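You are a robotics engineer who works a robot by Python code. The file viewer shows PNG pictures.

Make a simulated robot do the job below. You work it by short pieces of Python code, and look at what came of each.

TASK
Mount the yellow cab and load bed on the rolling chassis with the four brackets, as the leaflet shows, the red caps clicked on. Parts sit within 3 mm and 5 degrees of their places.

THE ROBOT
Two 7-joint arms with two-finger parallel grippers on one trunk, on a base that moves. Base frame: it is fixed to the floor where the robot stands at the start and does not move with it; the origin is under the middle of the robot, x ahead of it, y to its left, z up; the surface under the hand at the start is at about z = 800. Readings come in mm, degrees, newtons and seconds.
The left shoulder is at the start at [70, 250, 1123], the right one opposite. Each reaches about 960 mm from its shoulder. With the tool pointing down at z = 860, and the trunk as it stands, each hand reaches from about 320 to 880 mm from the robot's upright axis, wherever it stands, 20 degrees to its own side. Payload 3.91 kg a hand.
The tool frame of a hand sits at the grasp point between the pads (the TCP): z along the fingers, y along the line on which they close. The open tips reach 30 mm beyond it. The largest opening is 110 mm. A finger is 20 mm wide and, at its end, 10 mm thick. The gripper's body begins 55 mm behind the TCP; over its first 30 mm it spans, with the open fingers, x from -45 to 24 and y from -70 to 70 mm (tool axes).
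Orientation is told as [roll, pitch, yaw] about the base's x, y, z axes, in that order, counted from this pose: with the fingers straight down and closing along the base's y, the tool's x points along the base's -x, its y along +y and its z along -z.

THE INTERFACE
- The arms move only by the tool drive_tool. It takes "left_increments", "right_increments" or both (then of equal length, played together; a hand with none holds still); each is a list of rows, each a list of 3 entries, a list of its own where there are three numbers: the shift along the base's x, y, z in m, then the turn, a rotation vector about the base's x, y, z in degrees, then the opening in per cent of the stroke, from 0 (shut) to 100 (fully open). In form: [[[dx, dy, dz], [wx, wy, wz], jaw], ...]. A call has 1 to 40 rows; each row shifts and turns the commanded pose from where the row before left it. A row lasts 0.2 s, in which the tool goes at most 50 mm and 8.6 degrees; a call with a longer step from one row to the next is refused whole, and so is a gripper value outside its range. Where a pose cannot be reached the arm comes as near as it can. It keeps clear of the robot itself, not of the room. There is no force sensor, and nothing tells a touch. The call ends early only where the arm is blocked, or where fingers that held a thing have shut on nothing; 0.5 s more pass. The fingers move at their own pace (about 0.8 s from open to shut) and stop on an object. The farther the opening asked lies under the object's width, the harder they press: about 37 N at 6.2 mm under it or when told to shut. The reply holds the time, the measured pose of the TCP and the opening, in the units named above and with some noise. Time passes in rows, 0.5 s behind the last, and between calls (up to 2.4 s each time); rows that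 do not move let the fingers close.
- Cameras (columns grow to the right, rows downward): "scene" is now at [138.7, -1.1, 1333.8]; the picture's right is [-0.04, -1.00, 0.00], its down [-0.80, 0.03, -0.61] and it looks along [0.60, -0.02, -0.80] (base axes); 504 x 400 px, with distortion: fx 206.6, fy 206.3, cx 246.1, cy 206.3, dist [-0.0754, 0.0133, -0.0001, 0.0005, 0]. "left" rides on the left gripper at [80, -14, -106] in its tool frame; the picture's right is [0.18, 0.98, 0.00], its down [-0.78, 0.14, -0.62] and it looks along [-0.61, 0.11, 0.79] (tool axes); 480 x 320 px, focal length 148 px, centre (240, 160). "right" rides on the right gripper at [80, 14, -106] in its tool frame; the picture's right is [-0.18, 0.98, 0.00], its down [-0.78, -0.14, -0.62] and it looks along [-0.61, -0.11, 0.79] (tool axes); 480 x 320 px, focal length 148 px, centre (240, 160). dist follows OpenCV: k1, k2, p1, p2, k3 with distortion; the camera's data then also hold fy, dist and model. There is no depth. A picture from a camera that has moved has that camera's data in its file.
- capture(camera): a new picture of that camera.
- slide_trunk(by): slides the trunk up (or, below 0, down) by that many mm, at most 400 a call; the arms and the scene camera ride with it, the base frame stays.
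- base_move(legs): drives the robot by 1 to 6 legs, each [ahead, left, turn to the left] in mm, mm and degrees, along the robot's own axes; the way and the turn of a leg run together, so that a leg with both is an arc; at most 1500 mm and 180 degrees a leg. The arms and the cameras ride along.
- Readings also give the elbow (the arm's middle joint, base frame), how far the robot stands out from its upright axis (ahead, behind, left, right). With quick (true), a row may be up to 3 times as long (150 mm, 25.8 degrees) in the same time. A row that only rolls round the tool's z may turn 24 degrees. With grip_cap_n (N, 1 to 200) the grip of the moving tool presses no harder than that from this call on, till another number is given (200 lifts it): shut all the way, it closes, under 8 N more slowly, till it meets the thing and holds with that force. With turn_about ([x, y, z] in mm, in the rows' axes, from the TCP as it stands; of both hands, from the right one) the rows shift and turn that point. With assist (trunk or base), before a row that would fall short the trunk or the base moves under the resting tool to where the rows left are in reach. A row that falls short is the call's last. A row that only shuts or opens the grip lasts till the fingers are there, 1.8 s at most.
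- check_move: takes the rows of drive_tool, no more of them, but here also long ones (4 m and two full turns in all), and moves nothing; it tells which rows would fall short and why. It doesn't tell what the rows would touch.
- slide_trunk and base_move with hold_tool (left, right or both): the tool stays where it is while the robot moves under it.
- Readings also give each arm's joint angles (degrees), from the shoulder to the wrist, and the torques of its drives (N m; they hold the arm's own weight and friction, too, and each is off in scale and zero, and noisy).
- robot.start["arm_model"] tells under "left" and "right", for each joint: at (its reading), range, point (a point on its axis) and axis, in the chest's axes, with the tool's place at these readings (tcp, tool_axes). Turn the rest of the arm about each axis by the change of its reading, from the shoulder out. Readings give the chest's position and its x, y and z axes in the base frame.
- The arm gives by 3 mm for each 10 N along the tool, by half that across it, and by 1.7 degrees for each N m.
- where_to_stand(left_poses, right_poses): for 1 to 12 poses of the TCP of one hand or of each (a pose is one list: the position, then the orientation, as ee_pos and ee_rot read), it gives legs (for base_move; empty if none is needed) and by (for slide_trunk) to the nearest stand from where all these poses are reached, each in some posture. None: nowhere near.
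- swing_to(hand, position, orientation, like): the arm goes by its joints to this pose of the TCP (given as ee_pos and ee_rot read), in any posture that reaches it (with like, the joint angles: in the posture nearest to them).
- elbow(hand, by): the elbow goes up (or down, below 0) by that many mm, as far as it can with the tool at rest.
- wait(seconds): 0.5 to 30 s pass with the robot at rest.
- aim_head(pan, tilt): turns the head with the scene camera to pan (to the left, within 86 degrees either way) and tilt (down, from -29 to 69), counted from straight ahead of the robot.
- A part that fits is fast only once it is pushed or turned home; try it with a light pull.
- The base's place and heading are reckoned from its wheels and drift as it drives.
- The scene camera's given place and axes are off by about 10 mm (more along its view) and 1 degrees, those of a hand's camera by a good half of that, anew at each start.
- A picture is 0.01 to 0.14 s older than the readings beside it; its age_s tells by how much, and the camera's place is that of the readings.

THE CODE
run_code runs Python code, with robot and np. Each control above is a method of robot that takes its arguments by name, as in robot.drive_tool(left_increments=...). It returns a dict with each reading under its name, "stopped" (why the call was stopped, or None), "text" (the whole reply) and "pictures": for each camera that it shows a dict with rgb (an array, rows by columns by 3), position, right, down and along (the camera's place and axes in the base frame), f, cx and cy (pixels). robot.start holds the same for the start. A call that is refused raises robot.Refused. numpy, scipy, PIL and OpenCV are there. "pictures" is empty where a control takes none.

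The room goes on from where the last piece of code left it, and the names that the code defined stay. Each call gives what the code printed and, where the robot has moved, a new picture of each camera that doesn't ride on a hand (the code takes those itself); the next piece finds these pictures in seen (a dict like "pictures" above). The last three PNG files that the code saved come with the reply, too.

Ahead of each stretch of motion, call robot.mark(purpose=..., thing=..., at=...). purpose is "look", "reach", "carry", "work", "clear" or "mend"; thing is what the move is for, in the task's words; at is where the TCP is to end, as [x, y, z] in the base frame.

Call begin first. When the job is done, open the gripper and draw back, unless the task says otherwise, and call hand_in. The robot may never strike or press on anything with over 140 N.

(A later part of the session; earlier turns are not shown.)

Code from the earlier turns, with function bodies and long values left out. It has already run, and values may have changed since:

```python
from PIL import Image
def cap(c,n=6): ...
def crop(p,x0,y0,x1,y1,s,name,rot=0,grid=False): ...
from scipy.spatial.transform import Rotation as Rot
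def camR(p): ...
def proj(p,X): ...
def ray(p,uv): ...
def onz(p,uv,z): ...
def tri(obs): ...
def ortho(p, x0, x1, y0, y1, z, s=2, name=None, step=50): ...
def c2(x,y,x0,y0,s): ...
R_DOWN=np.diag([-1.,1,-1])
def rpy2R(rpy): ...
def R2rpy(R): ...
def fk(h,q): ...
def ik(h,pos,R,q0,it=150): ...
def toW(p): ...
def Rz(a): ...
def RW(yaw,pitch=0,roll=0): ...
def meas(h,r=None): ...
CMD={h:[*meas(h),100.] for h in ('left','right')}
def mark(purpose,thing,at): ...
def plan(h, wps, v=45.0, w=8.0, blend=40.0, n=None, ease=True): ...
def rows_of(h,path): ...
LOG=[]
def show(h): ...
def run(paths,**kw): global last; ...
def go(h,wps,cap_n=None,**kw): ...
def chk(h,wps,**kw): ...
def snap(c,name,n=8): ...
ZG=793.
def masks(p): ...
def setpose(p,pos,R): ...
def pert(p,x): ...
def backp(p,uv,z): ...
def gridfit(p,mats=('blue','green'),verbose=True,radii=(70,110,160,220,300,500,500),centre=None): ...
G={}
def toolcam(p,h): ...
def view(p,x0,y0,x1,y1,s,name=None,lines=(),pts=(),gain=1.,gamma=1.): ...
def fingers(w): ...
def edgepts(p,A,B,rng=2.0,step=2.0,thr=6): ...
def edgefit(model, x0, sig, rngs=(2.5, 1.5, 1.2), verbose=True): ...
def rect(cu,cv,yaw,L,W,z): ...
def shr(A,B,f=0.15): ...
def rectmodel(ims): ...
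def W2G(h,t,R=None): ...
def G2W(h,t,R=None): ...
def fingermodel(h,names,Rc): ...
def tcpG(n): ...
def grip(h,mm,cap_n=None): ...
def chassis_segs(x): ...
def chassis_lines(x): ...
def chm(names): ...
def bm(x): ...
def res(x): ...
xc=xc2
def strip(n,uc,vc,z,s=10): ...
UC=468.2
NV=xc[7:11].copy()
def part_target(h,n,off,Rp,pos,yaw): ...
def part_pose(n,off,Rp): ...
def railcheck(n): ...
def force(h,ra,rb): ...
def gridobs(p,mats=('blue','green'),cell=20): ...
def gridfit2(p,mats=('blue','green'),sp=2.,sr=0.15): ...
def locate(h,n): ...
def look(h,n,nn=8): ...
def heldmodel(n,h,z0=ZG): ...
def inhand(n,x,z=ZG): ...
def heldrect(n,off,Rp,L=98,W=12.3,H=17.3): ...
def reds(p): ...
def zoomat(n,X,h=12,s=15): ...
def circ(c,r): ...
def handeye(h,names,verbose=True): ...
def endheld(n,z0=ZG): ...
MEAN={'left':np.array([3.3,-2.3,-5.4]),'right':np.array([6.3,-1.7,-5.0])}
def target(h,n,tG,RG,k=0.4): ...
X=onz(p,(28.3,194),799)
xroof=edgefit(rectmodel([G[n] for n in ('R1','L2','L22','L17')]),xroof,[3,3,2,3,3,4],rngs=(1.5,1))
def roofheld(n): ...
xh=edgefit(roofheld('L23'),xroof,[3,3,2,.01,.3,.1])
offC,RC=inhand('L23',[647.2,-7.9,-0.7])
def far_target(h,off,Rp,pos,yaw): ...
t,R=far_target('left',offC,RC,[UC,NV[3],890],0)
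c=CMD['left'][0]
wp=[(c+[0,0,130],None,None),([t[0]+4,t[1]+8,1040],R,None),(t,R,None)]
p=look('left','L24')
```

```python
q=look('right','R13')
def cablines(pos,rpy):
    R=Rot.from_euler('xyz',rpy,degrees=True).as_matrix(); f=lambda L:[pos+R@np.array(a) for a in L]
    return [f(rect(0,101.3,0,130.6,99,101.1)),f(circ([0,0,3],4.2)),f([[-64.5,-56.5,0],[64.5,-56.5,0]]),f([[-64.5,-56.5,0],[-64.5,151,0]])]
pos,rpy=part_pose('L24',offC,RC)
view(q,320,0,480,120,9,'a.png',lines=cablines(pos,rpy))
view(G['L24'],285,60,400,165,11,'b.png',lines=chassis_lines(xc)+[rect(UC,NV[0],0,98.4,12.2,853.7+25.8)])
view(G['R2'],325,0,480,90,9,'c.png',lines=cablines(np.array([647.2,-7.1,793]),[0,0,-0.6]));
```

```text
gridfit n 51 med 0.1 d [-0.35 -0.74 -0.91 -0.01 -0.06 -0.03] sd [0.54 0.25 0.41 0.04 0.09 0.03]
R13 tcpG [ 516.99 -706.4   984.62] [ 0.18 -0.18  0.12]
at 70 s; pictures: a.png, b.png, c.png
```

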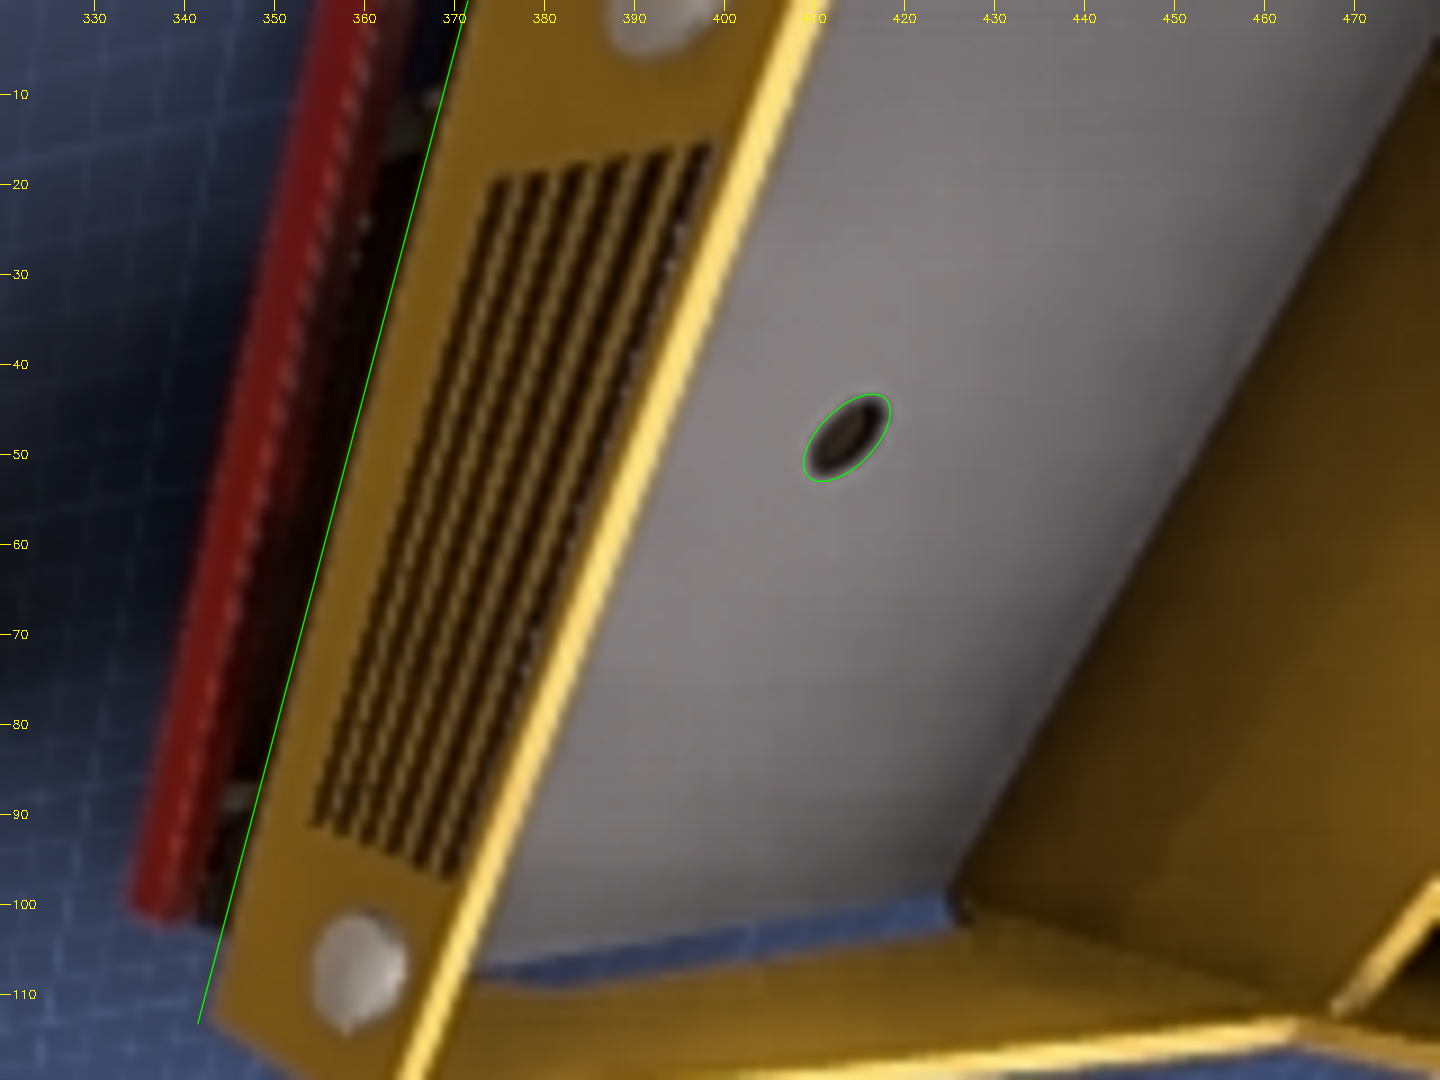

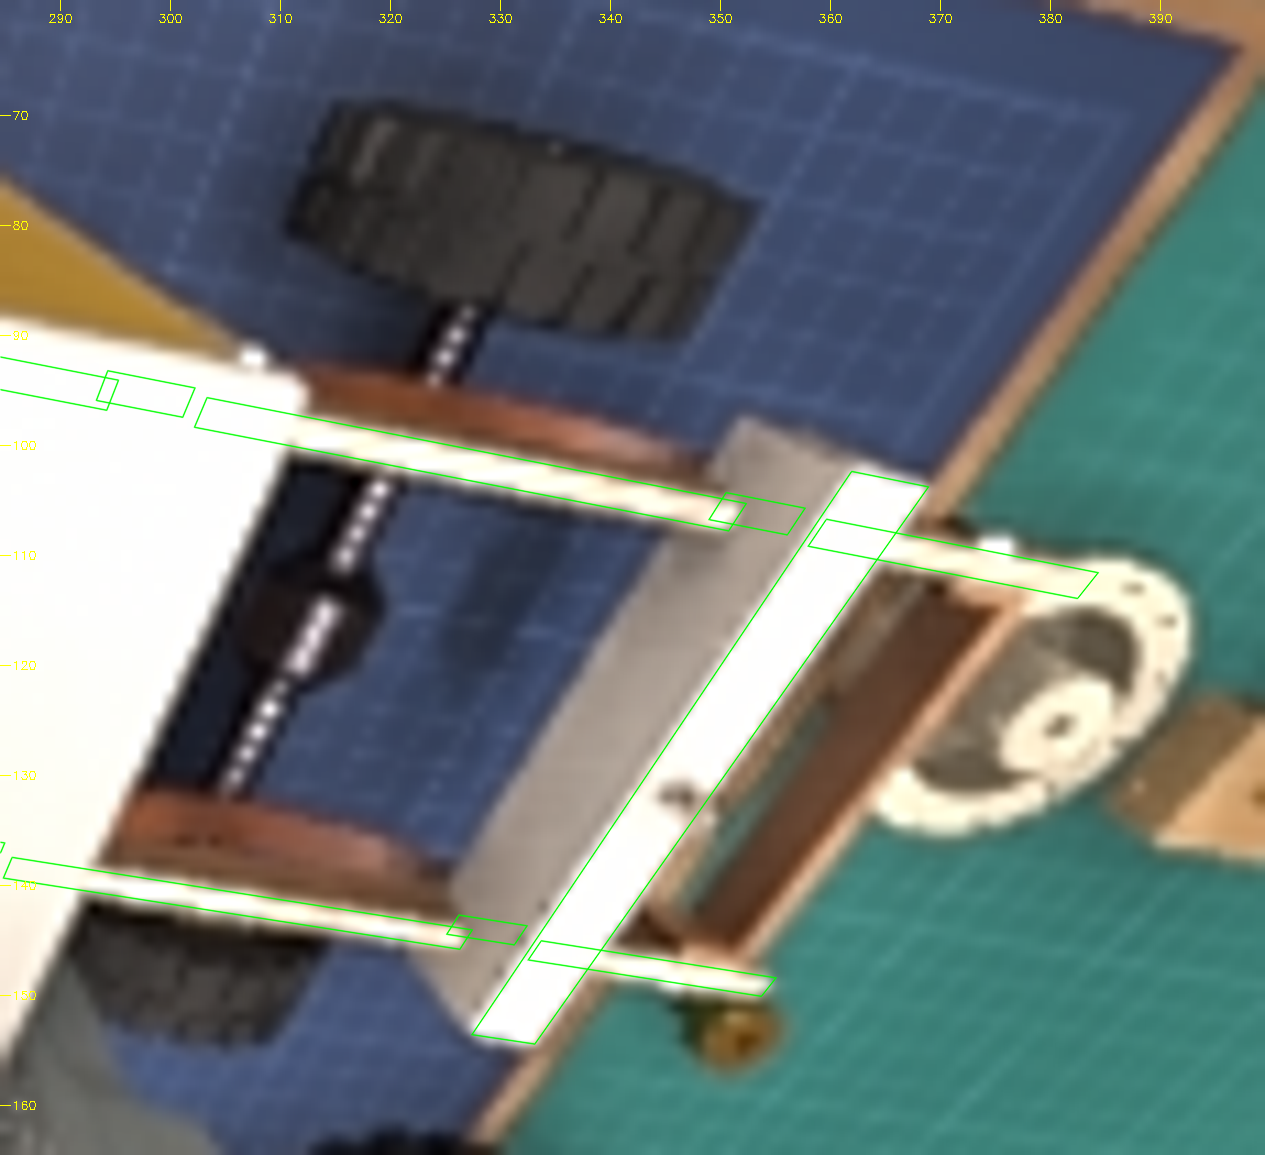

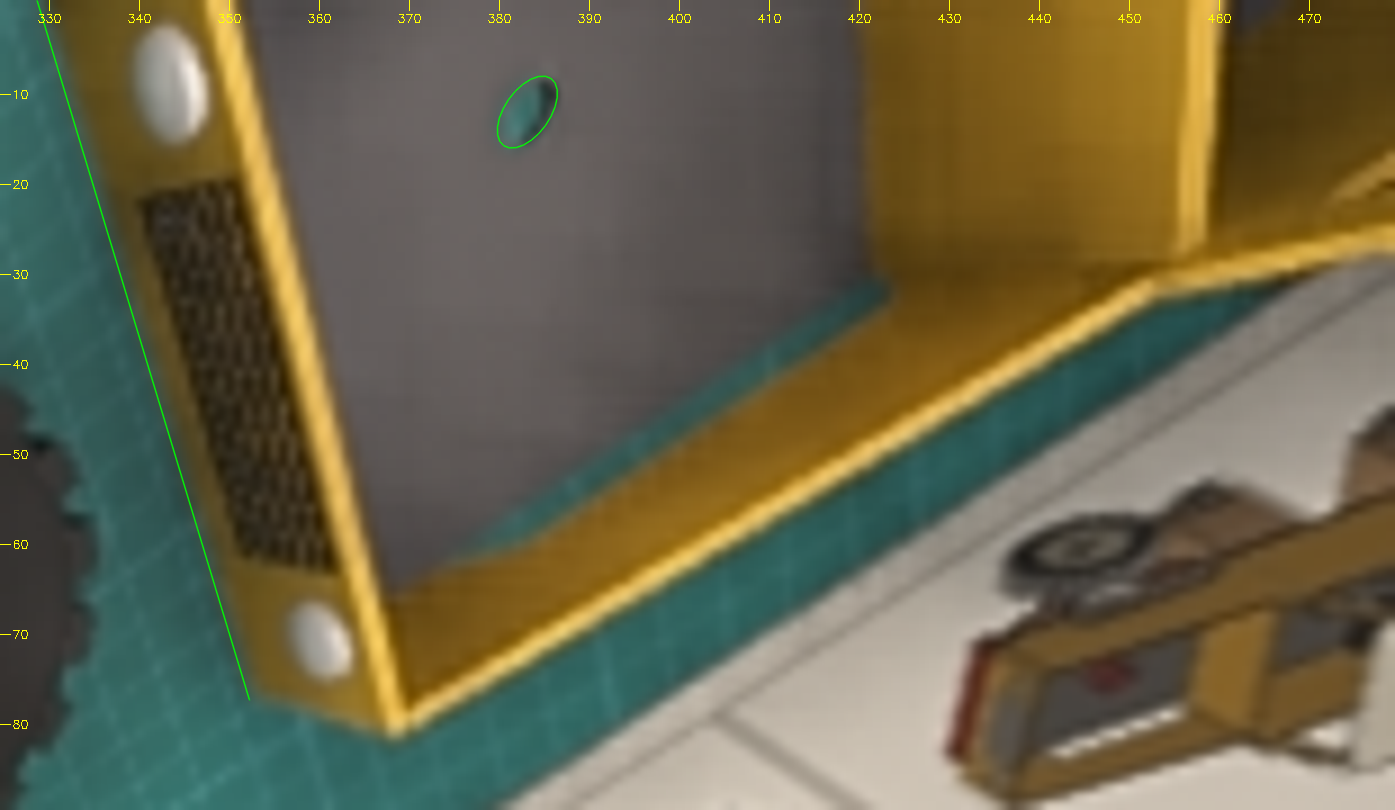

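```python
t1,R=part_target('left','L24',offC,RC,[UC,NV[3]+.1,885],0)
t2,R=part_target('left','L24',offC,RC,[UC,NV[3]+.1,877],0)
go('left',[(t1,R,None),(t2,R,None)],v=4,blend=1.5)
p=look('left','L25'); pos,rpy=part_pose('L25',offC,RC); print(pos,rpy); print(force('left',LOG[-2],LOG[-1]))
q=look('right','R14')
view(q,320,0,480,120,8,'a.png',lines=cablines(pos,rpy))
Image.fromarray(np.hstack([view(G[n],80,35,200,165,6) for n in ('L24','L25')])).save('b.png')
```

```text
left t 71.2 pos [ 465.04 -403.24  993.8 ] rpy [-0.2 -0.2 -0.1] err [-0.16 -2.36 -0.18] w 98.4 
   q [102.8, -9.4, -91.8, 92.0, 102.1, -85.6, 100.5] tau [23.05, 2.99, 11.11, -2.85, 0.02, -0.05, 0.01] stopped None
gridfit n 86 med 0.1 d [ 0.57 -0.53  0.21  0.12  0.05  0.04] sd [0.44 0.17 0.09 0.02 0.08 0.01]
L25 tcpG [ 469.24 -405.25  988.41] [-0.09 -0.12 -0.05]
[ 469.6  -507.13  877.06] [-0.2  -0.19 -0.06]
[ 1.21 -2.46 -1.63]
gridfit n 51 med 0.1 d [-0.43 -0.79 -0.89  0.01 -0.07 -0.04] sd [0.54 0.25 0.4  0.04 0.1  0.03]
R14 tcpG [ 516.83 -706.72  984.54] [ 0.2  -0.18  0.11]
at 71 s; pictures: scene, a.png, b.png
```

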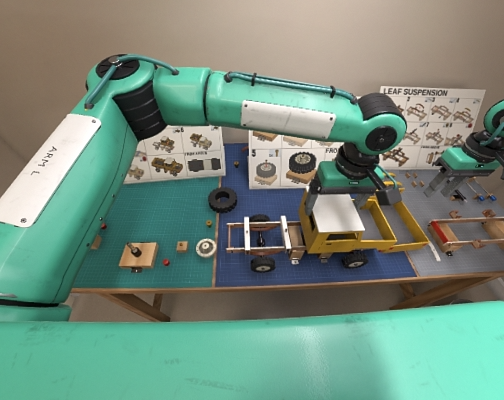

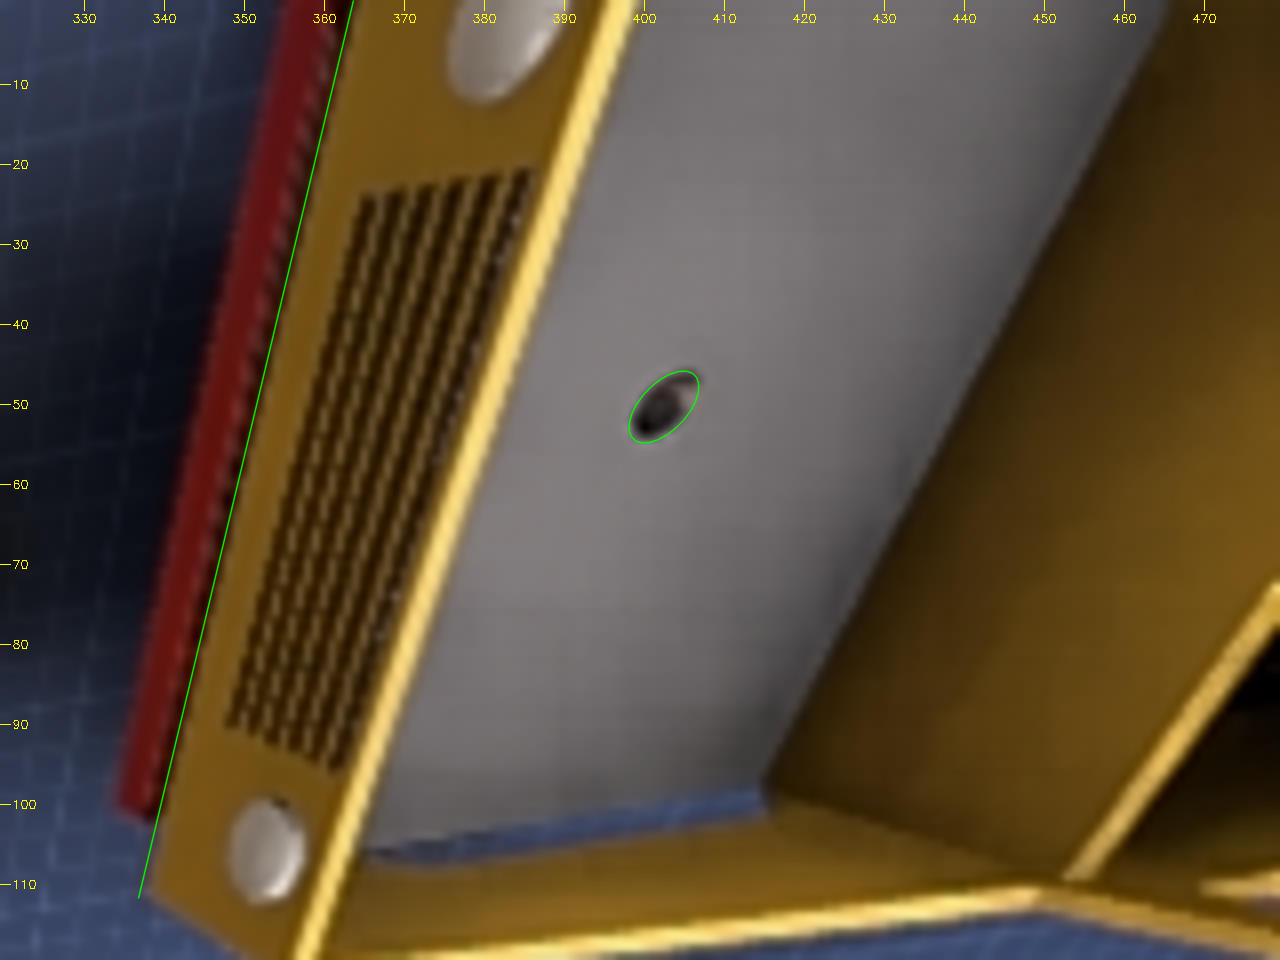

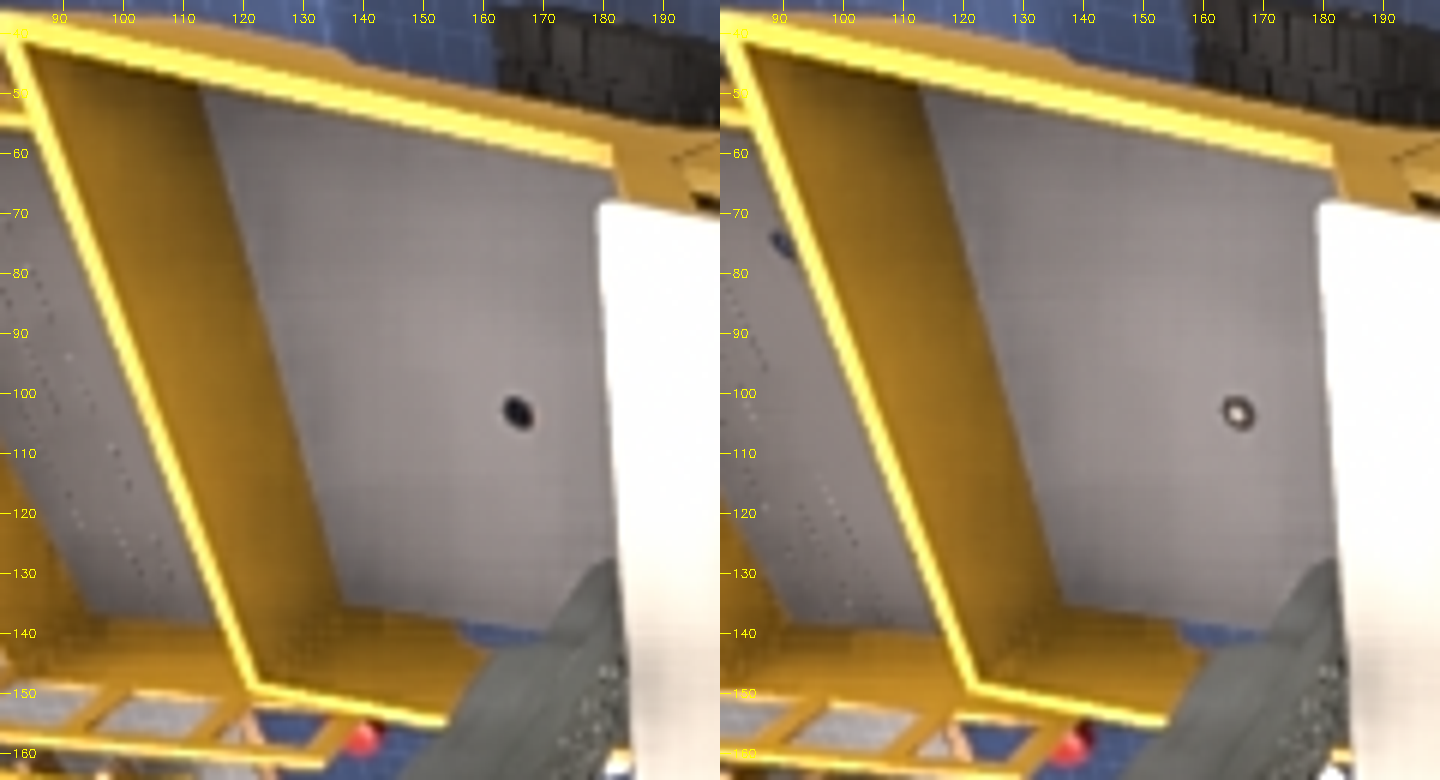

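```python
c=CMD['left'][0]
go('left',[(c+[-.7,1.0,-2],None,None),(c+[-.7,1.0,-9],None,None)],v=3.5,blend=1)
p=look('left','L26'); pos,rpy=part_pose('L26',offC,RC); print(pos,rpy); print(force('left',LOG[-3],LOG[-1]))
q=look('right','R15')
view(q,320,0,480,120,8,'a.png',lines=cablines(np.array([UC,NV[3],871]),[0,0,0]))
Image.fromarray(np.hstack([view(G[n],80,35,200,165,6) for n in ('L24','L26')])).save('b.png')
```

```text
left t 72.2 pos [ 466.11 -402.38  988.7 ] rpy [-0.1 -0.1 -0.1] err [ 1.6  -2.51  3.72] w 98.4 
   q [102.3, -9.3, -92.2, 92.2, 101.7, -85.4, 100.6] tau [18.4, 0.15, 6.57, 0.8, 0.57, 0.2, 0.06] stopped None
gridfit n 88 med 0.15 d [-0.48  0.02  0.51  0.07  0.1   0.12] sd [0.42 0.16 0.09 0.02 0.08 0.01]
L26 tcpG [ 469.14 -403.82  983.54] [-0.03  0.03  0.03]
[ 469.35 -505.59  872.09] [-0.15 -0.04  0.02]
[ -4.22  -0.35 -13.94]
gridfit n 50 med 0.1 d [-0.16 -0.84 -0.75  0.   -0.03 -0.02] sd [0.54 0.25 0.42 0.04 0.09 0.03]
R15 tcpG [ 516.91 -706.51  984.84] [ 0.19 -0.15  0.14]
at 72 s; pictures: scene, a.png, b.png
```

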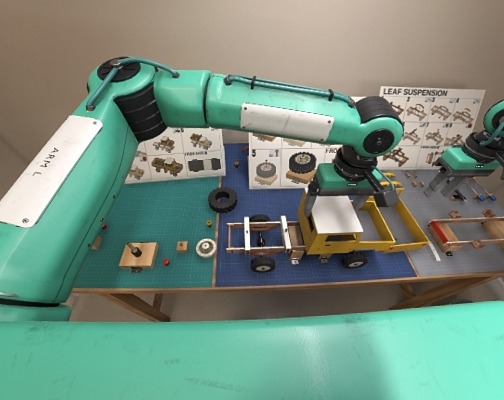

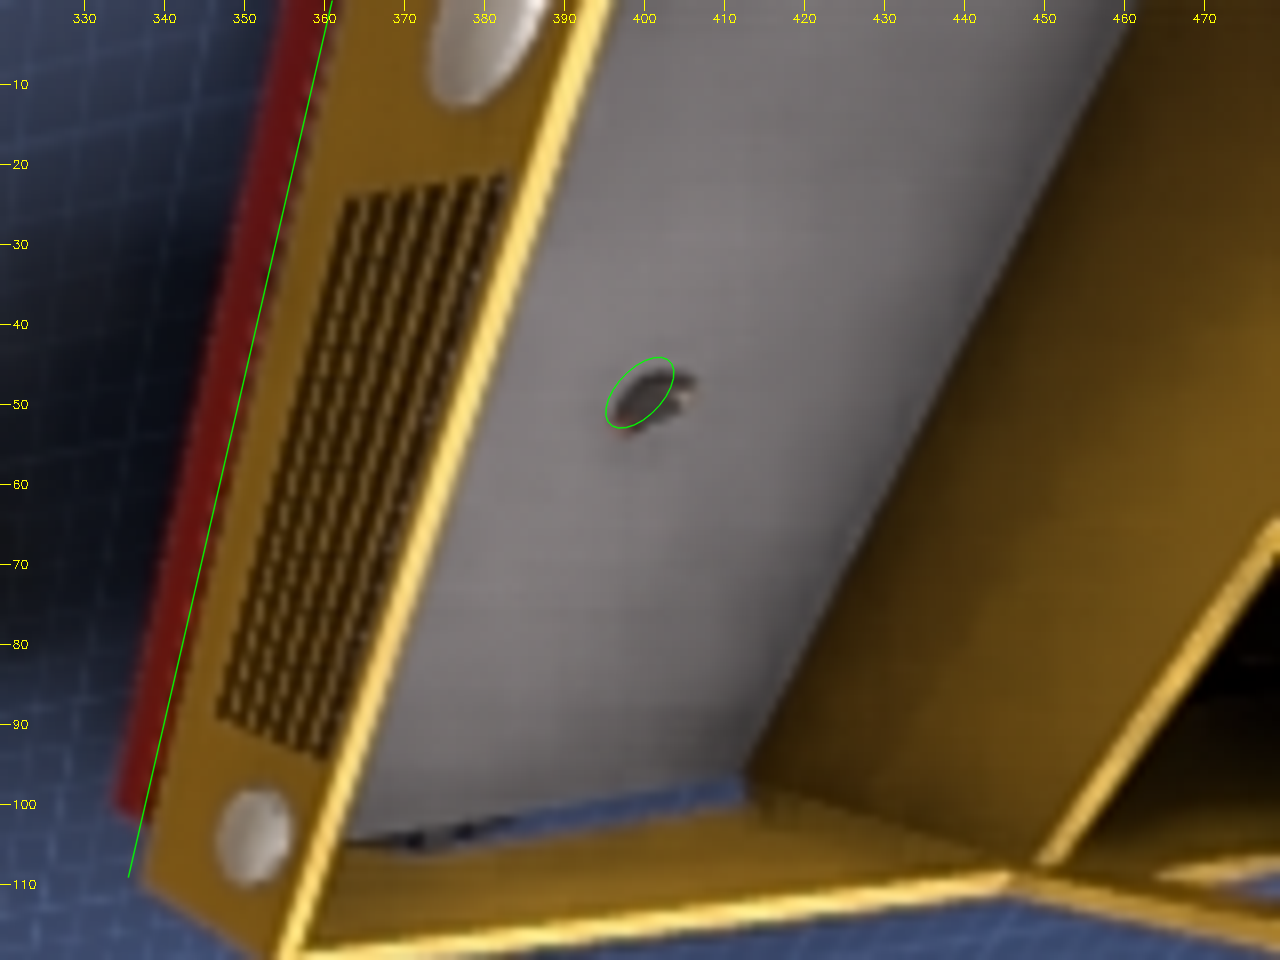

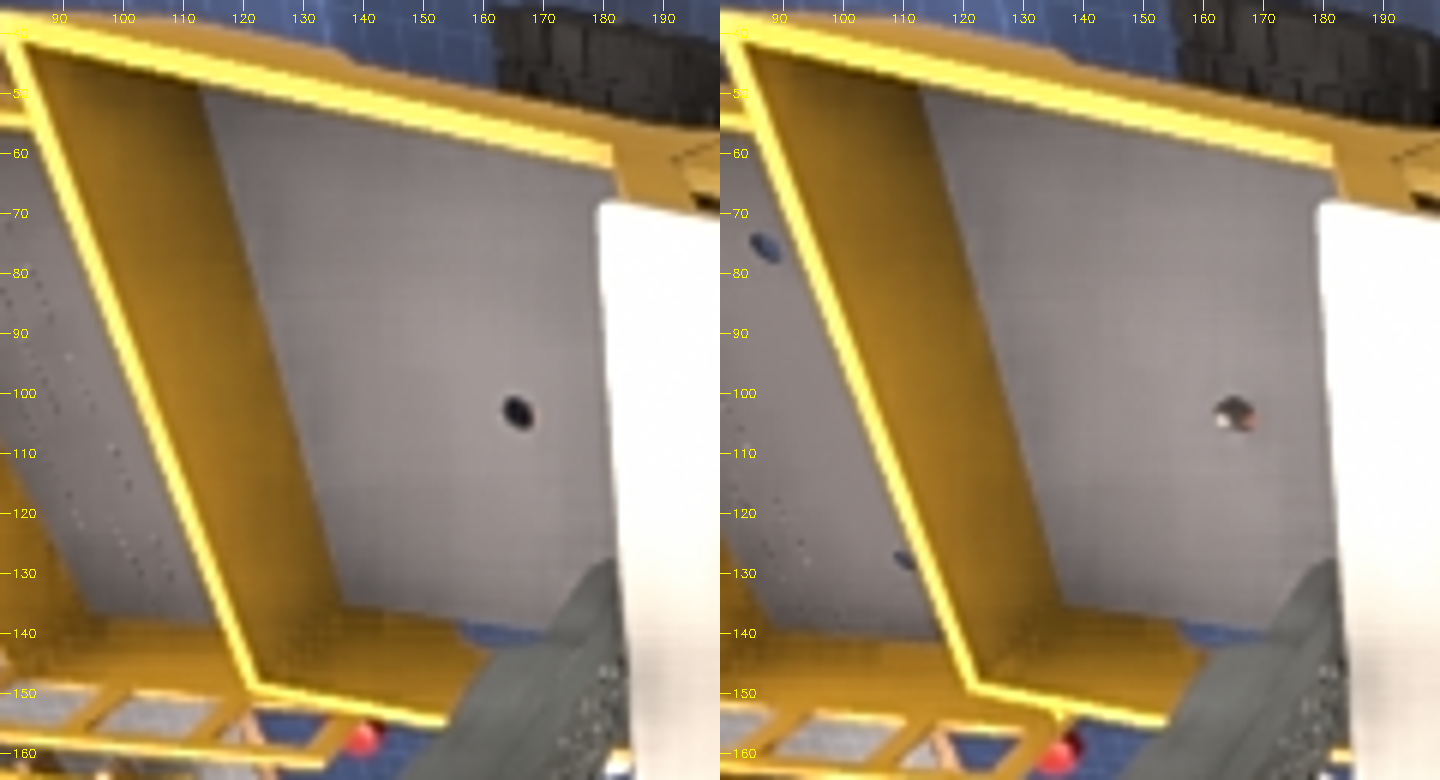

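```python
def bedm(names):
    def m(x):
        out=[]
        for n in names:
            for dd in (0,2*x[6]):
                c=rect(x[0],x[1],x[2],x[3]-dd,x[4]-dd,x[5]); p=G[n]
                out+=[(p,*shr(c[0],c[1],.08)),(p,*shr(c[2],c[3],.08)),(p,*shr(c[3],c[0],.08))]
        return out
    return m
A=tri([(G['R12'],c2(638,175,0,0,3)),(G['R5'],c2(243,363,0,0,3))]); B=tri([(G['R12'],c2(912,97,0,0,3)),(G['R5'],c2(468,306,0,0,3))]); print(A,B)
print('rack',tri([(G['R12'],c2(720,497,0,0,3)),(G['L24'],c2(198,469,0,0,3))]),tri([(G['R12'],c2(920,463,0,0,3)),(G['L24'],c2(404,486,0,0,3))]))
print('holes',tri([(G['R12'],c2(772.5,218,0,0,3)),(G['R5'],c2(435,374,0,0,3))]),tri([(G['R12'],c2(793.5,375,0,0,3)),(G['R5'],c2(518,497,0,0,3))]))
print('kit3 rail',tri([(G['R12'],c2(556,163,0,0,3)),(G['R5'],c2(163,357,0,0,3))]))
xbed=edgefit(bedm(['R12','R5']),[525,-660,3,178,130,836,3],[3,3,2,.01,3,3,.5],rngs=(1.5,1,1))
view(G['R12'],195,20,330,175,7,'a.png',lines=[rect(*xbed[:6])])
view(G['R5'],70,85,215,205,8,'b.png',lines=[rect(*xbed[:6])]);
```

```text
(array([ 440.91, -733.18,  833.03]), [array([-0.1, -0.3]), array([0.2, 0.2])]) (array([ 434.13, -605.02,  833.01]), [array([0. , 0.1]), array([-0.1, -0.1])])
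rack (array([ 616.13, -722.86,  871.53]), [array([-0.1, -0.4]), array([-0. ,  0.4])]) (array([ 611.39, -595.98,  869.26]), [array([-0.1, -0.5]), array([-0. ,  0.5])])
holes (array([ 475.56, -667.76,  796.14]), [array([-0. , -0.1]), array([0.1, 0.1])]) (array([ 576.06, -662.24,  796.02]), [array([-0., -0.]), array([0., 0.])])
kit3 rail (array([ 430.41, -770.2 ,  833.44]), [array([0.1, 0.3]), array([-0.2, -0.2])])
fit [ 526.01 -662.02    3.19  178.    127.73  835.26    2.71] sd [0.09 0.11 0.09 0.01 0.24 0.19 0.11] n 359 med 0.34
at 72 s; pictures: a.png, b.png
```

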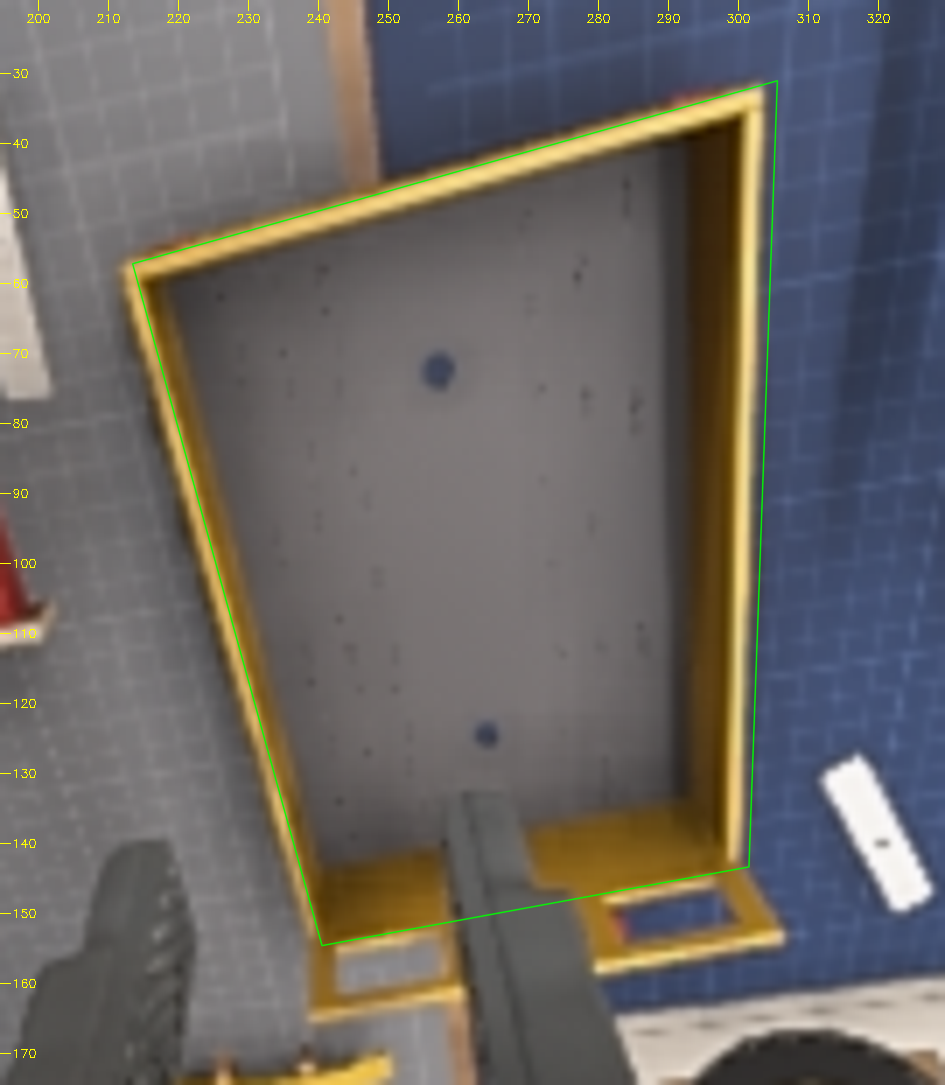

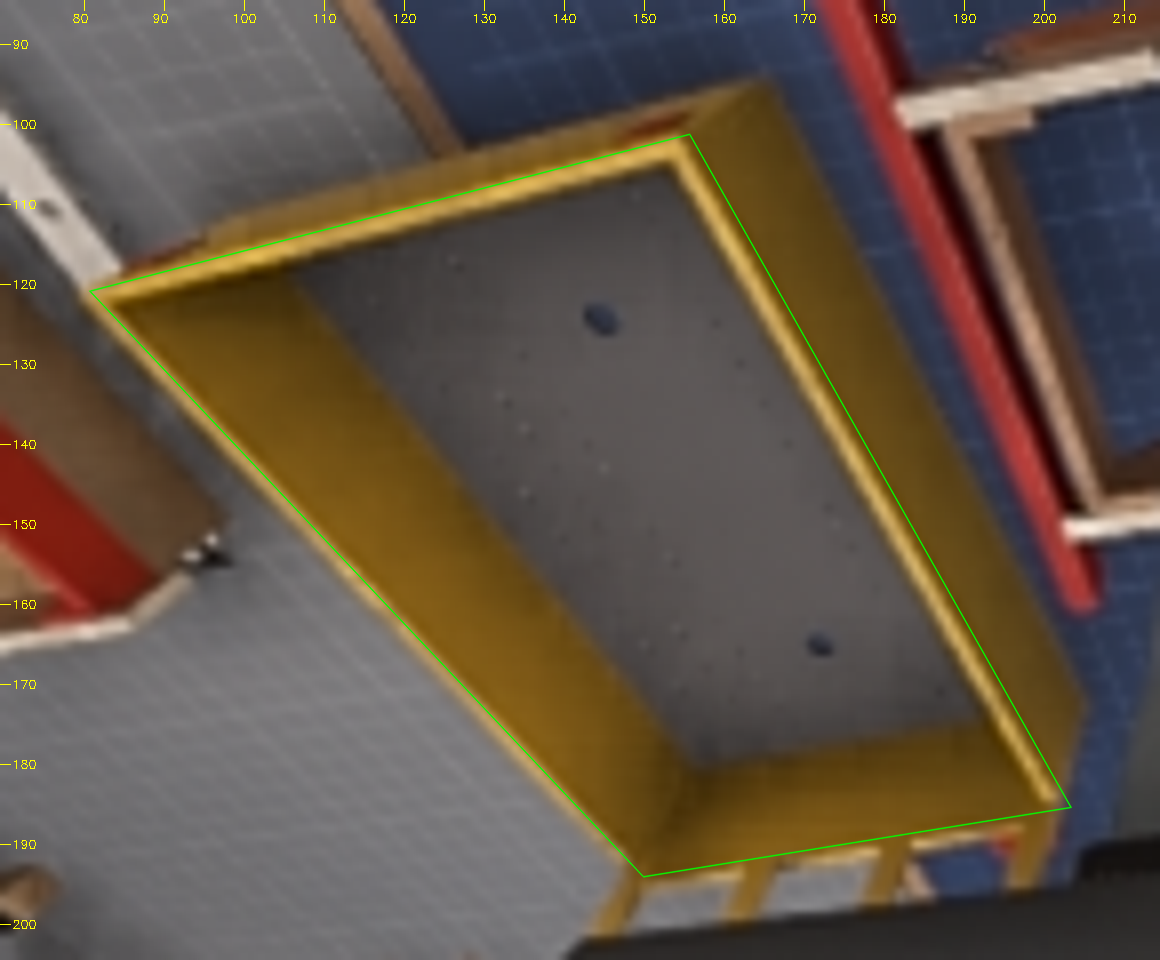

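```python
c=CMD['left'][0]; Rc=CMD['left'][1]
mark('clear','yellow cab',c+[0,0,50])
run({'left':[(c+[.5,0,3.2],Rc,100.)]*2})
tr=np.array([533,-727.2,833])-MEAN['right']
mark('reach','load bed',tr)
c=CMD['left'][0]
pl=plan('left',[(c+[0,0,45],None,None),([450,-270,1035],None,90),([428,22,950],-5,50)],blend=25)
pr=plan('right',[(tr+[0,0,60],RW(3.14),30),(tr,None,28)],v=30,blend=30,n=len(pl))
run({'left':pl,'right':pr})
grip('right',0,37)
p=look('left','L27'); q=look('right','R16')
view(p,0,0,480,240,3,'a.png',lines=cablines(np.array([UC,NV[3],872]),[0,0,0])); view(q,0,0,480,240,3,'b.png')
Image.fromarray(np.hstack([ortho(q,u-15,u+15,v-15,v+15,796,16,None,step=5) for u,v in ((475,-668),(576,-662))])).save('c.png')
```

```text
left t 72.7 pos [ 466.35 -403.38  987.3 ] rpy [ 0.2  0.1 -0.1] err [ 1.35 -3.51 -0.88] w 109.9 
   q [102.2, -9.3, -92.2, 92.1, 101.8, -85.4, 100.5] tau [23.05, 2.74, 10.59, -1.55, 0.07, 0.01, 0.03] stopped None
left t 76.1 pos [427.53  18.97 948.9 ] rpy [ 0.  0. -5.] err [-0.47 -3.03 -1.1 ] w 50.5 
   q [99.0, 58.6, -96.2, 140.3, 94.1, -87.3, 76.1] tau [16.38, -2.47, 7.89, -0.2, 0.07, -0.06, 0.03] stopped None
right t 76.1 pos [ 528.29 -725.39  838.  ] rpy [-0.2 -0.1  3.3] err [ 1.59  0.11 -0.  ] w 27.3 
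   q [79.4, 84.8, -92.8, 106.8, -95.1, 77.4, -160.4] tau [12.27, 3.53, 7.69, -1.45, 0.05, 0.07, 0.08] stopped None
right t 77.1 pos [ 528.15 -725.14  837.9 ] rpy [-0.1  0.   3.2] err [ 1.45  0.36 -0.1 ] w 2.7 
   q [79.4, 84.8, -92.8, 106.8, -95.0, 77.4, -160.3] tau [12.74, 2.85, 7.23, -1.49, -0.03, -0.04, -0.07] stopped None
gridfit n 158 med 0.1 d [-0.28  0.15  0.75 -0.    0.08 -0.04] sd [0.13 0.12 0.08 0.02 0.03 0.01]
L27 tcpG [430.78  17.17 943.98] [-0.01  0.11 -5.02]
gridfit n 26 med 0.1 d [ 0.2  -0.26 -0.22  0.    0.   -0.16] sd [0.5  0.57 0.74 0.1  0.09 0.11]
R16 tcpG [ 533.19 -726.69  832.32] [-0.11 -0.01  2.99]
at 77 s; pictures: scene, a.png, b.png, c.png
```

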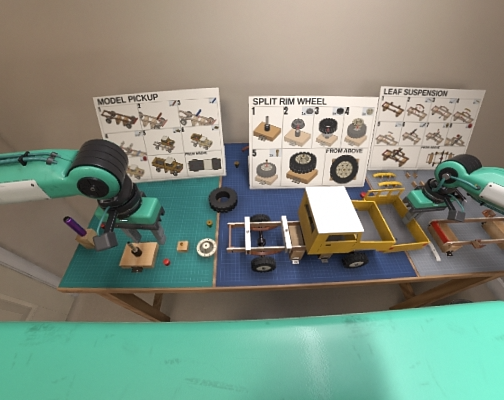

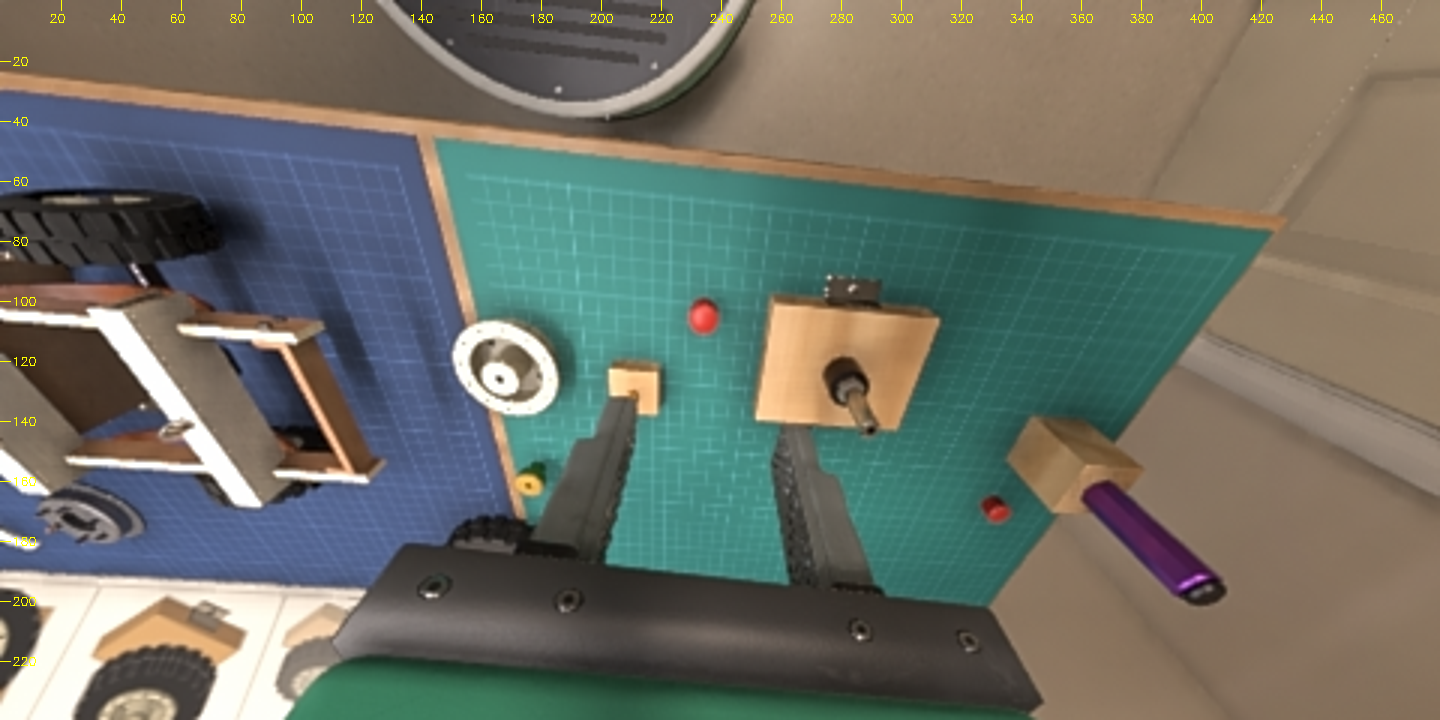

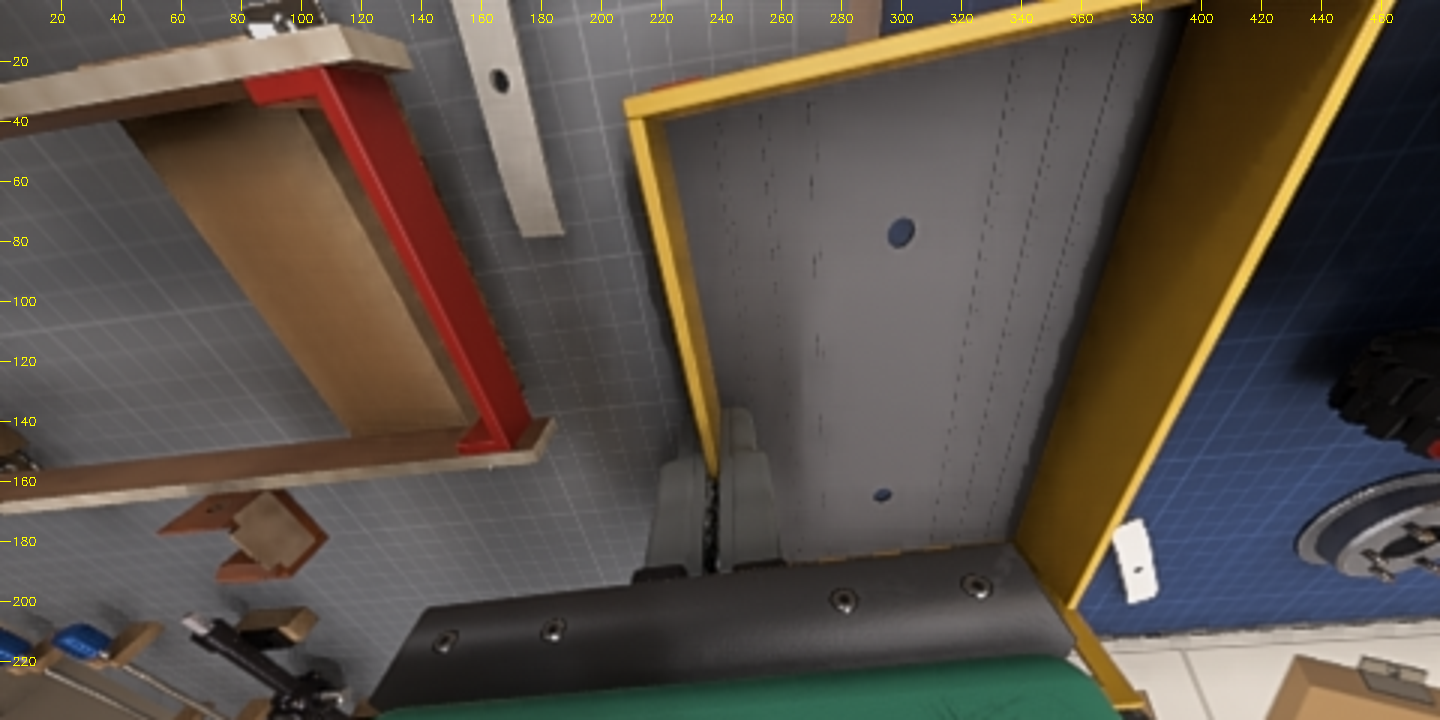

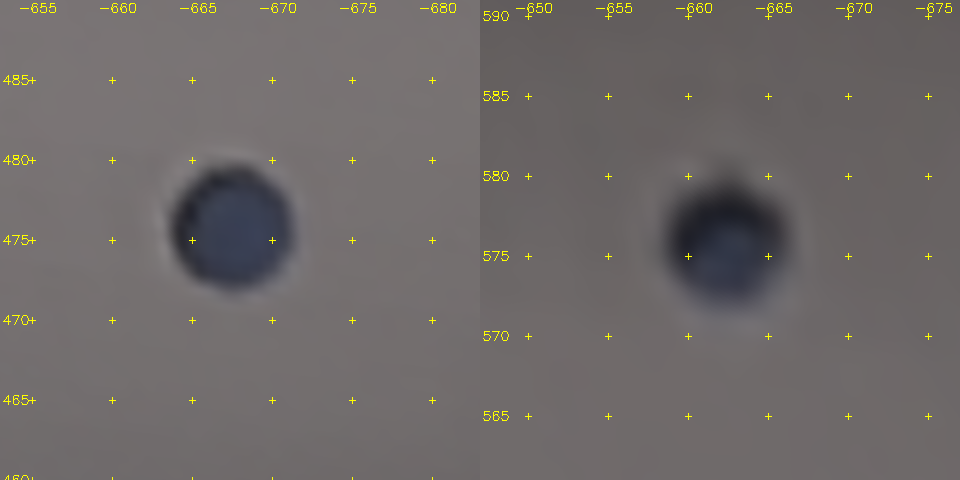

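```python
offD,RD=inhand('R16',[525.65,-664.95,2.92])
VB=(NV[0]+NV[1])/2
t,R=far_target('right',offD,RD,[UC,VB+5,901],-90); print(t,R2rpy(R))
mark('carry','load bed',t-[0,5,21])
c=CMD['right'][0]
wp=[(c+[0,0,110],None,None),([c[0]-10,c[1]+10,1048],RW(-8),None),([t[0],t[1]+18,1048],R,None),(t+[0,10,50],R,None),(t,R,None)]
pa=plan('right',wp,v=42,blend=35); print(len(pa))
def bedcorners(tt,RR): 
    o=tt+MEAN['right']+RR@offD; M=RR@RD@R_DOWN
    return np.array([o+M@[a,b,0] for a in np.linspace(-88,88,12) for b in np.linspace(-64,64,9)])
def boxd(P,lo,hi): return np.linalg.norm(np.maximum(0,np.maximum(np.array(lo)-P,P-np.array(hi))),axis=1).min()
print([round(min(boxd(bedcorners(a,b),[403,-470,793],[534,-355,974]),boxd(bedcorners(a,b),[403,-564,793],[534,-355,921]))) for a,b,_ in pa])
r=robot.check_move(right_increments=rows_of('right',pa)); print(r['text'])
if 'every row is in reach' in r['text']:
    run({'right':pa})
    q=look('right','R17'); pos,rpy=part_pose('R17',offD,RD); print(pos,rpy)
    def bedlines(pos,rpy):
        R=Rot.from_euler('xyz',rpy,degrees=True).as_matrix(); f=lambda L:[pos+R@np.array(a) for a in L]
        return [f(rect(0,0,0,176,128,40)),f(circ([50,0,3],3.8)),f(circ([-50,0,3],3.8)),f([[-88,-64,0],[-88,64,0]])]
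    view(q,120,0,480,240,4,'a.png',lines=bedlines(pos,rpy))
    p=look('left','L28'); view(p,0,60,160,220,7,'b.png',lines=bedlines(pos,rpy))
```

```text
in hand [ 4.31 62.13 39.2 ] [-0.11  0.01  0.07]
[ 399.85 -259.53  945.32] [ -0.11  -0.01 -89.93]
21
[37, 37, 37, 36, 55, 79, 61, 31, 30, 30, 30, 30, 30, 30, 30, 30, 30, 29, 21, 13, 10]
every row is in reach
right t 81.9 pos [ 401.87 -258.92  946.1 ] rpy [ -0.5   0.1 -89.9] err [2.02 0.61 0.78] w 2.7 
   q [100.2, 27.6, -96.5, 135.2, -84.6, 82.2, 16.9] tau [21.23, -0.46, 6.78, -3.45, -0.12, 0.02, 0.05] stopped None
gridfit n 13 med 0.1 d [ 0.58 -0.31  0.43  0.02  0.13 -0.01] sd [0.6  0.64 0.57 0.14 0.12 0.03]
R17 tcpG [ 407.4  -260.12  941.06] [ -0.61   0.11 -89.96]
[ 469.11 -255.69  901.21] [ -0.5    0.12 -90.03]
gridfit n 144 med 0.1 d [-0.22  0.29 -0.03  0.03  0.17 -0.02] sd [0.17 0.14 0.08 0.02 0.04 0.01]
L28 tcpG [430.85  18.79 943.36] [-0.09  0.1  -5.01]
at 82 s; pictures: scene, a.png, b.png
```

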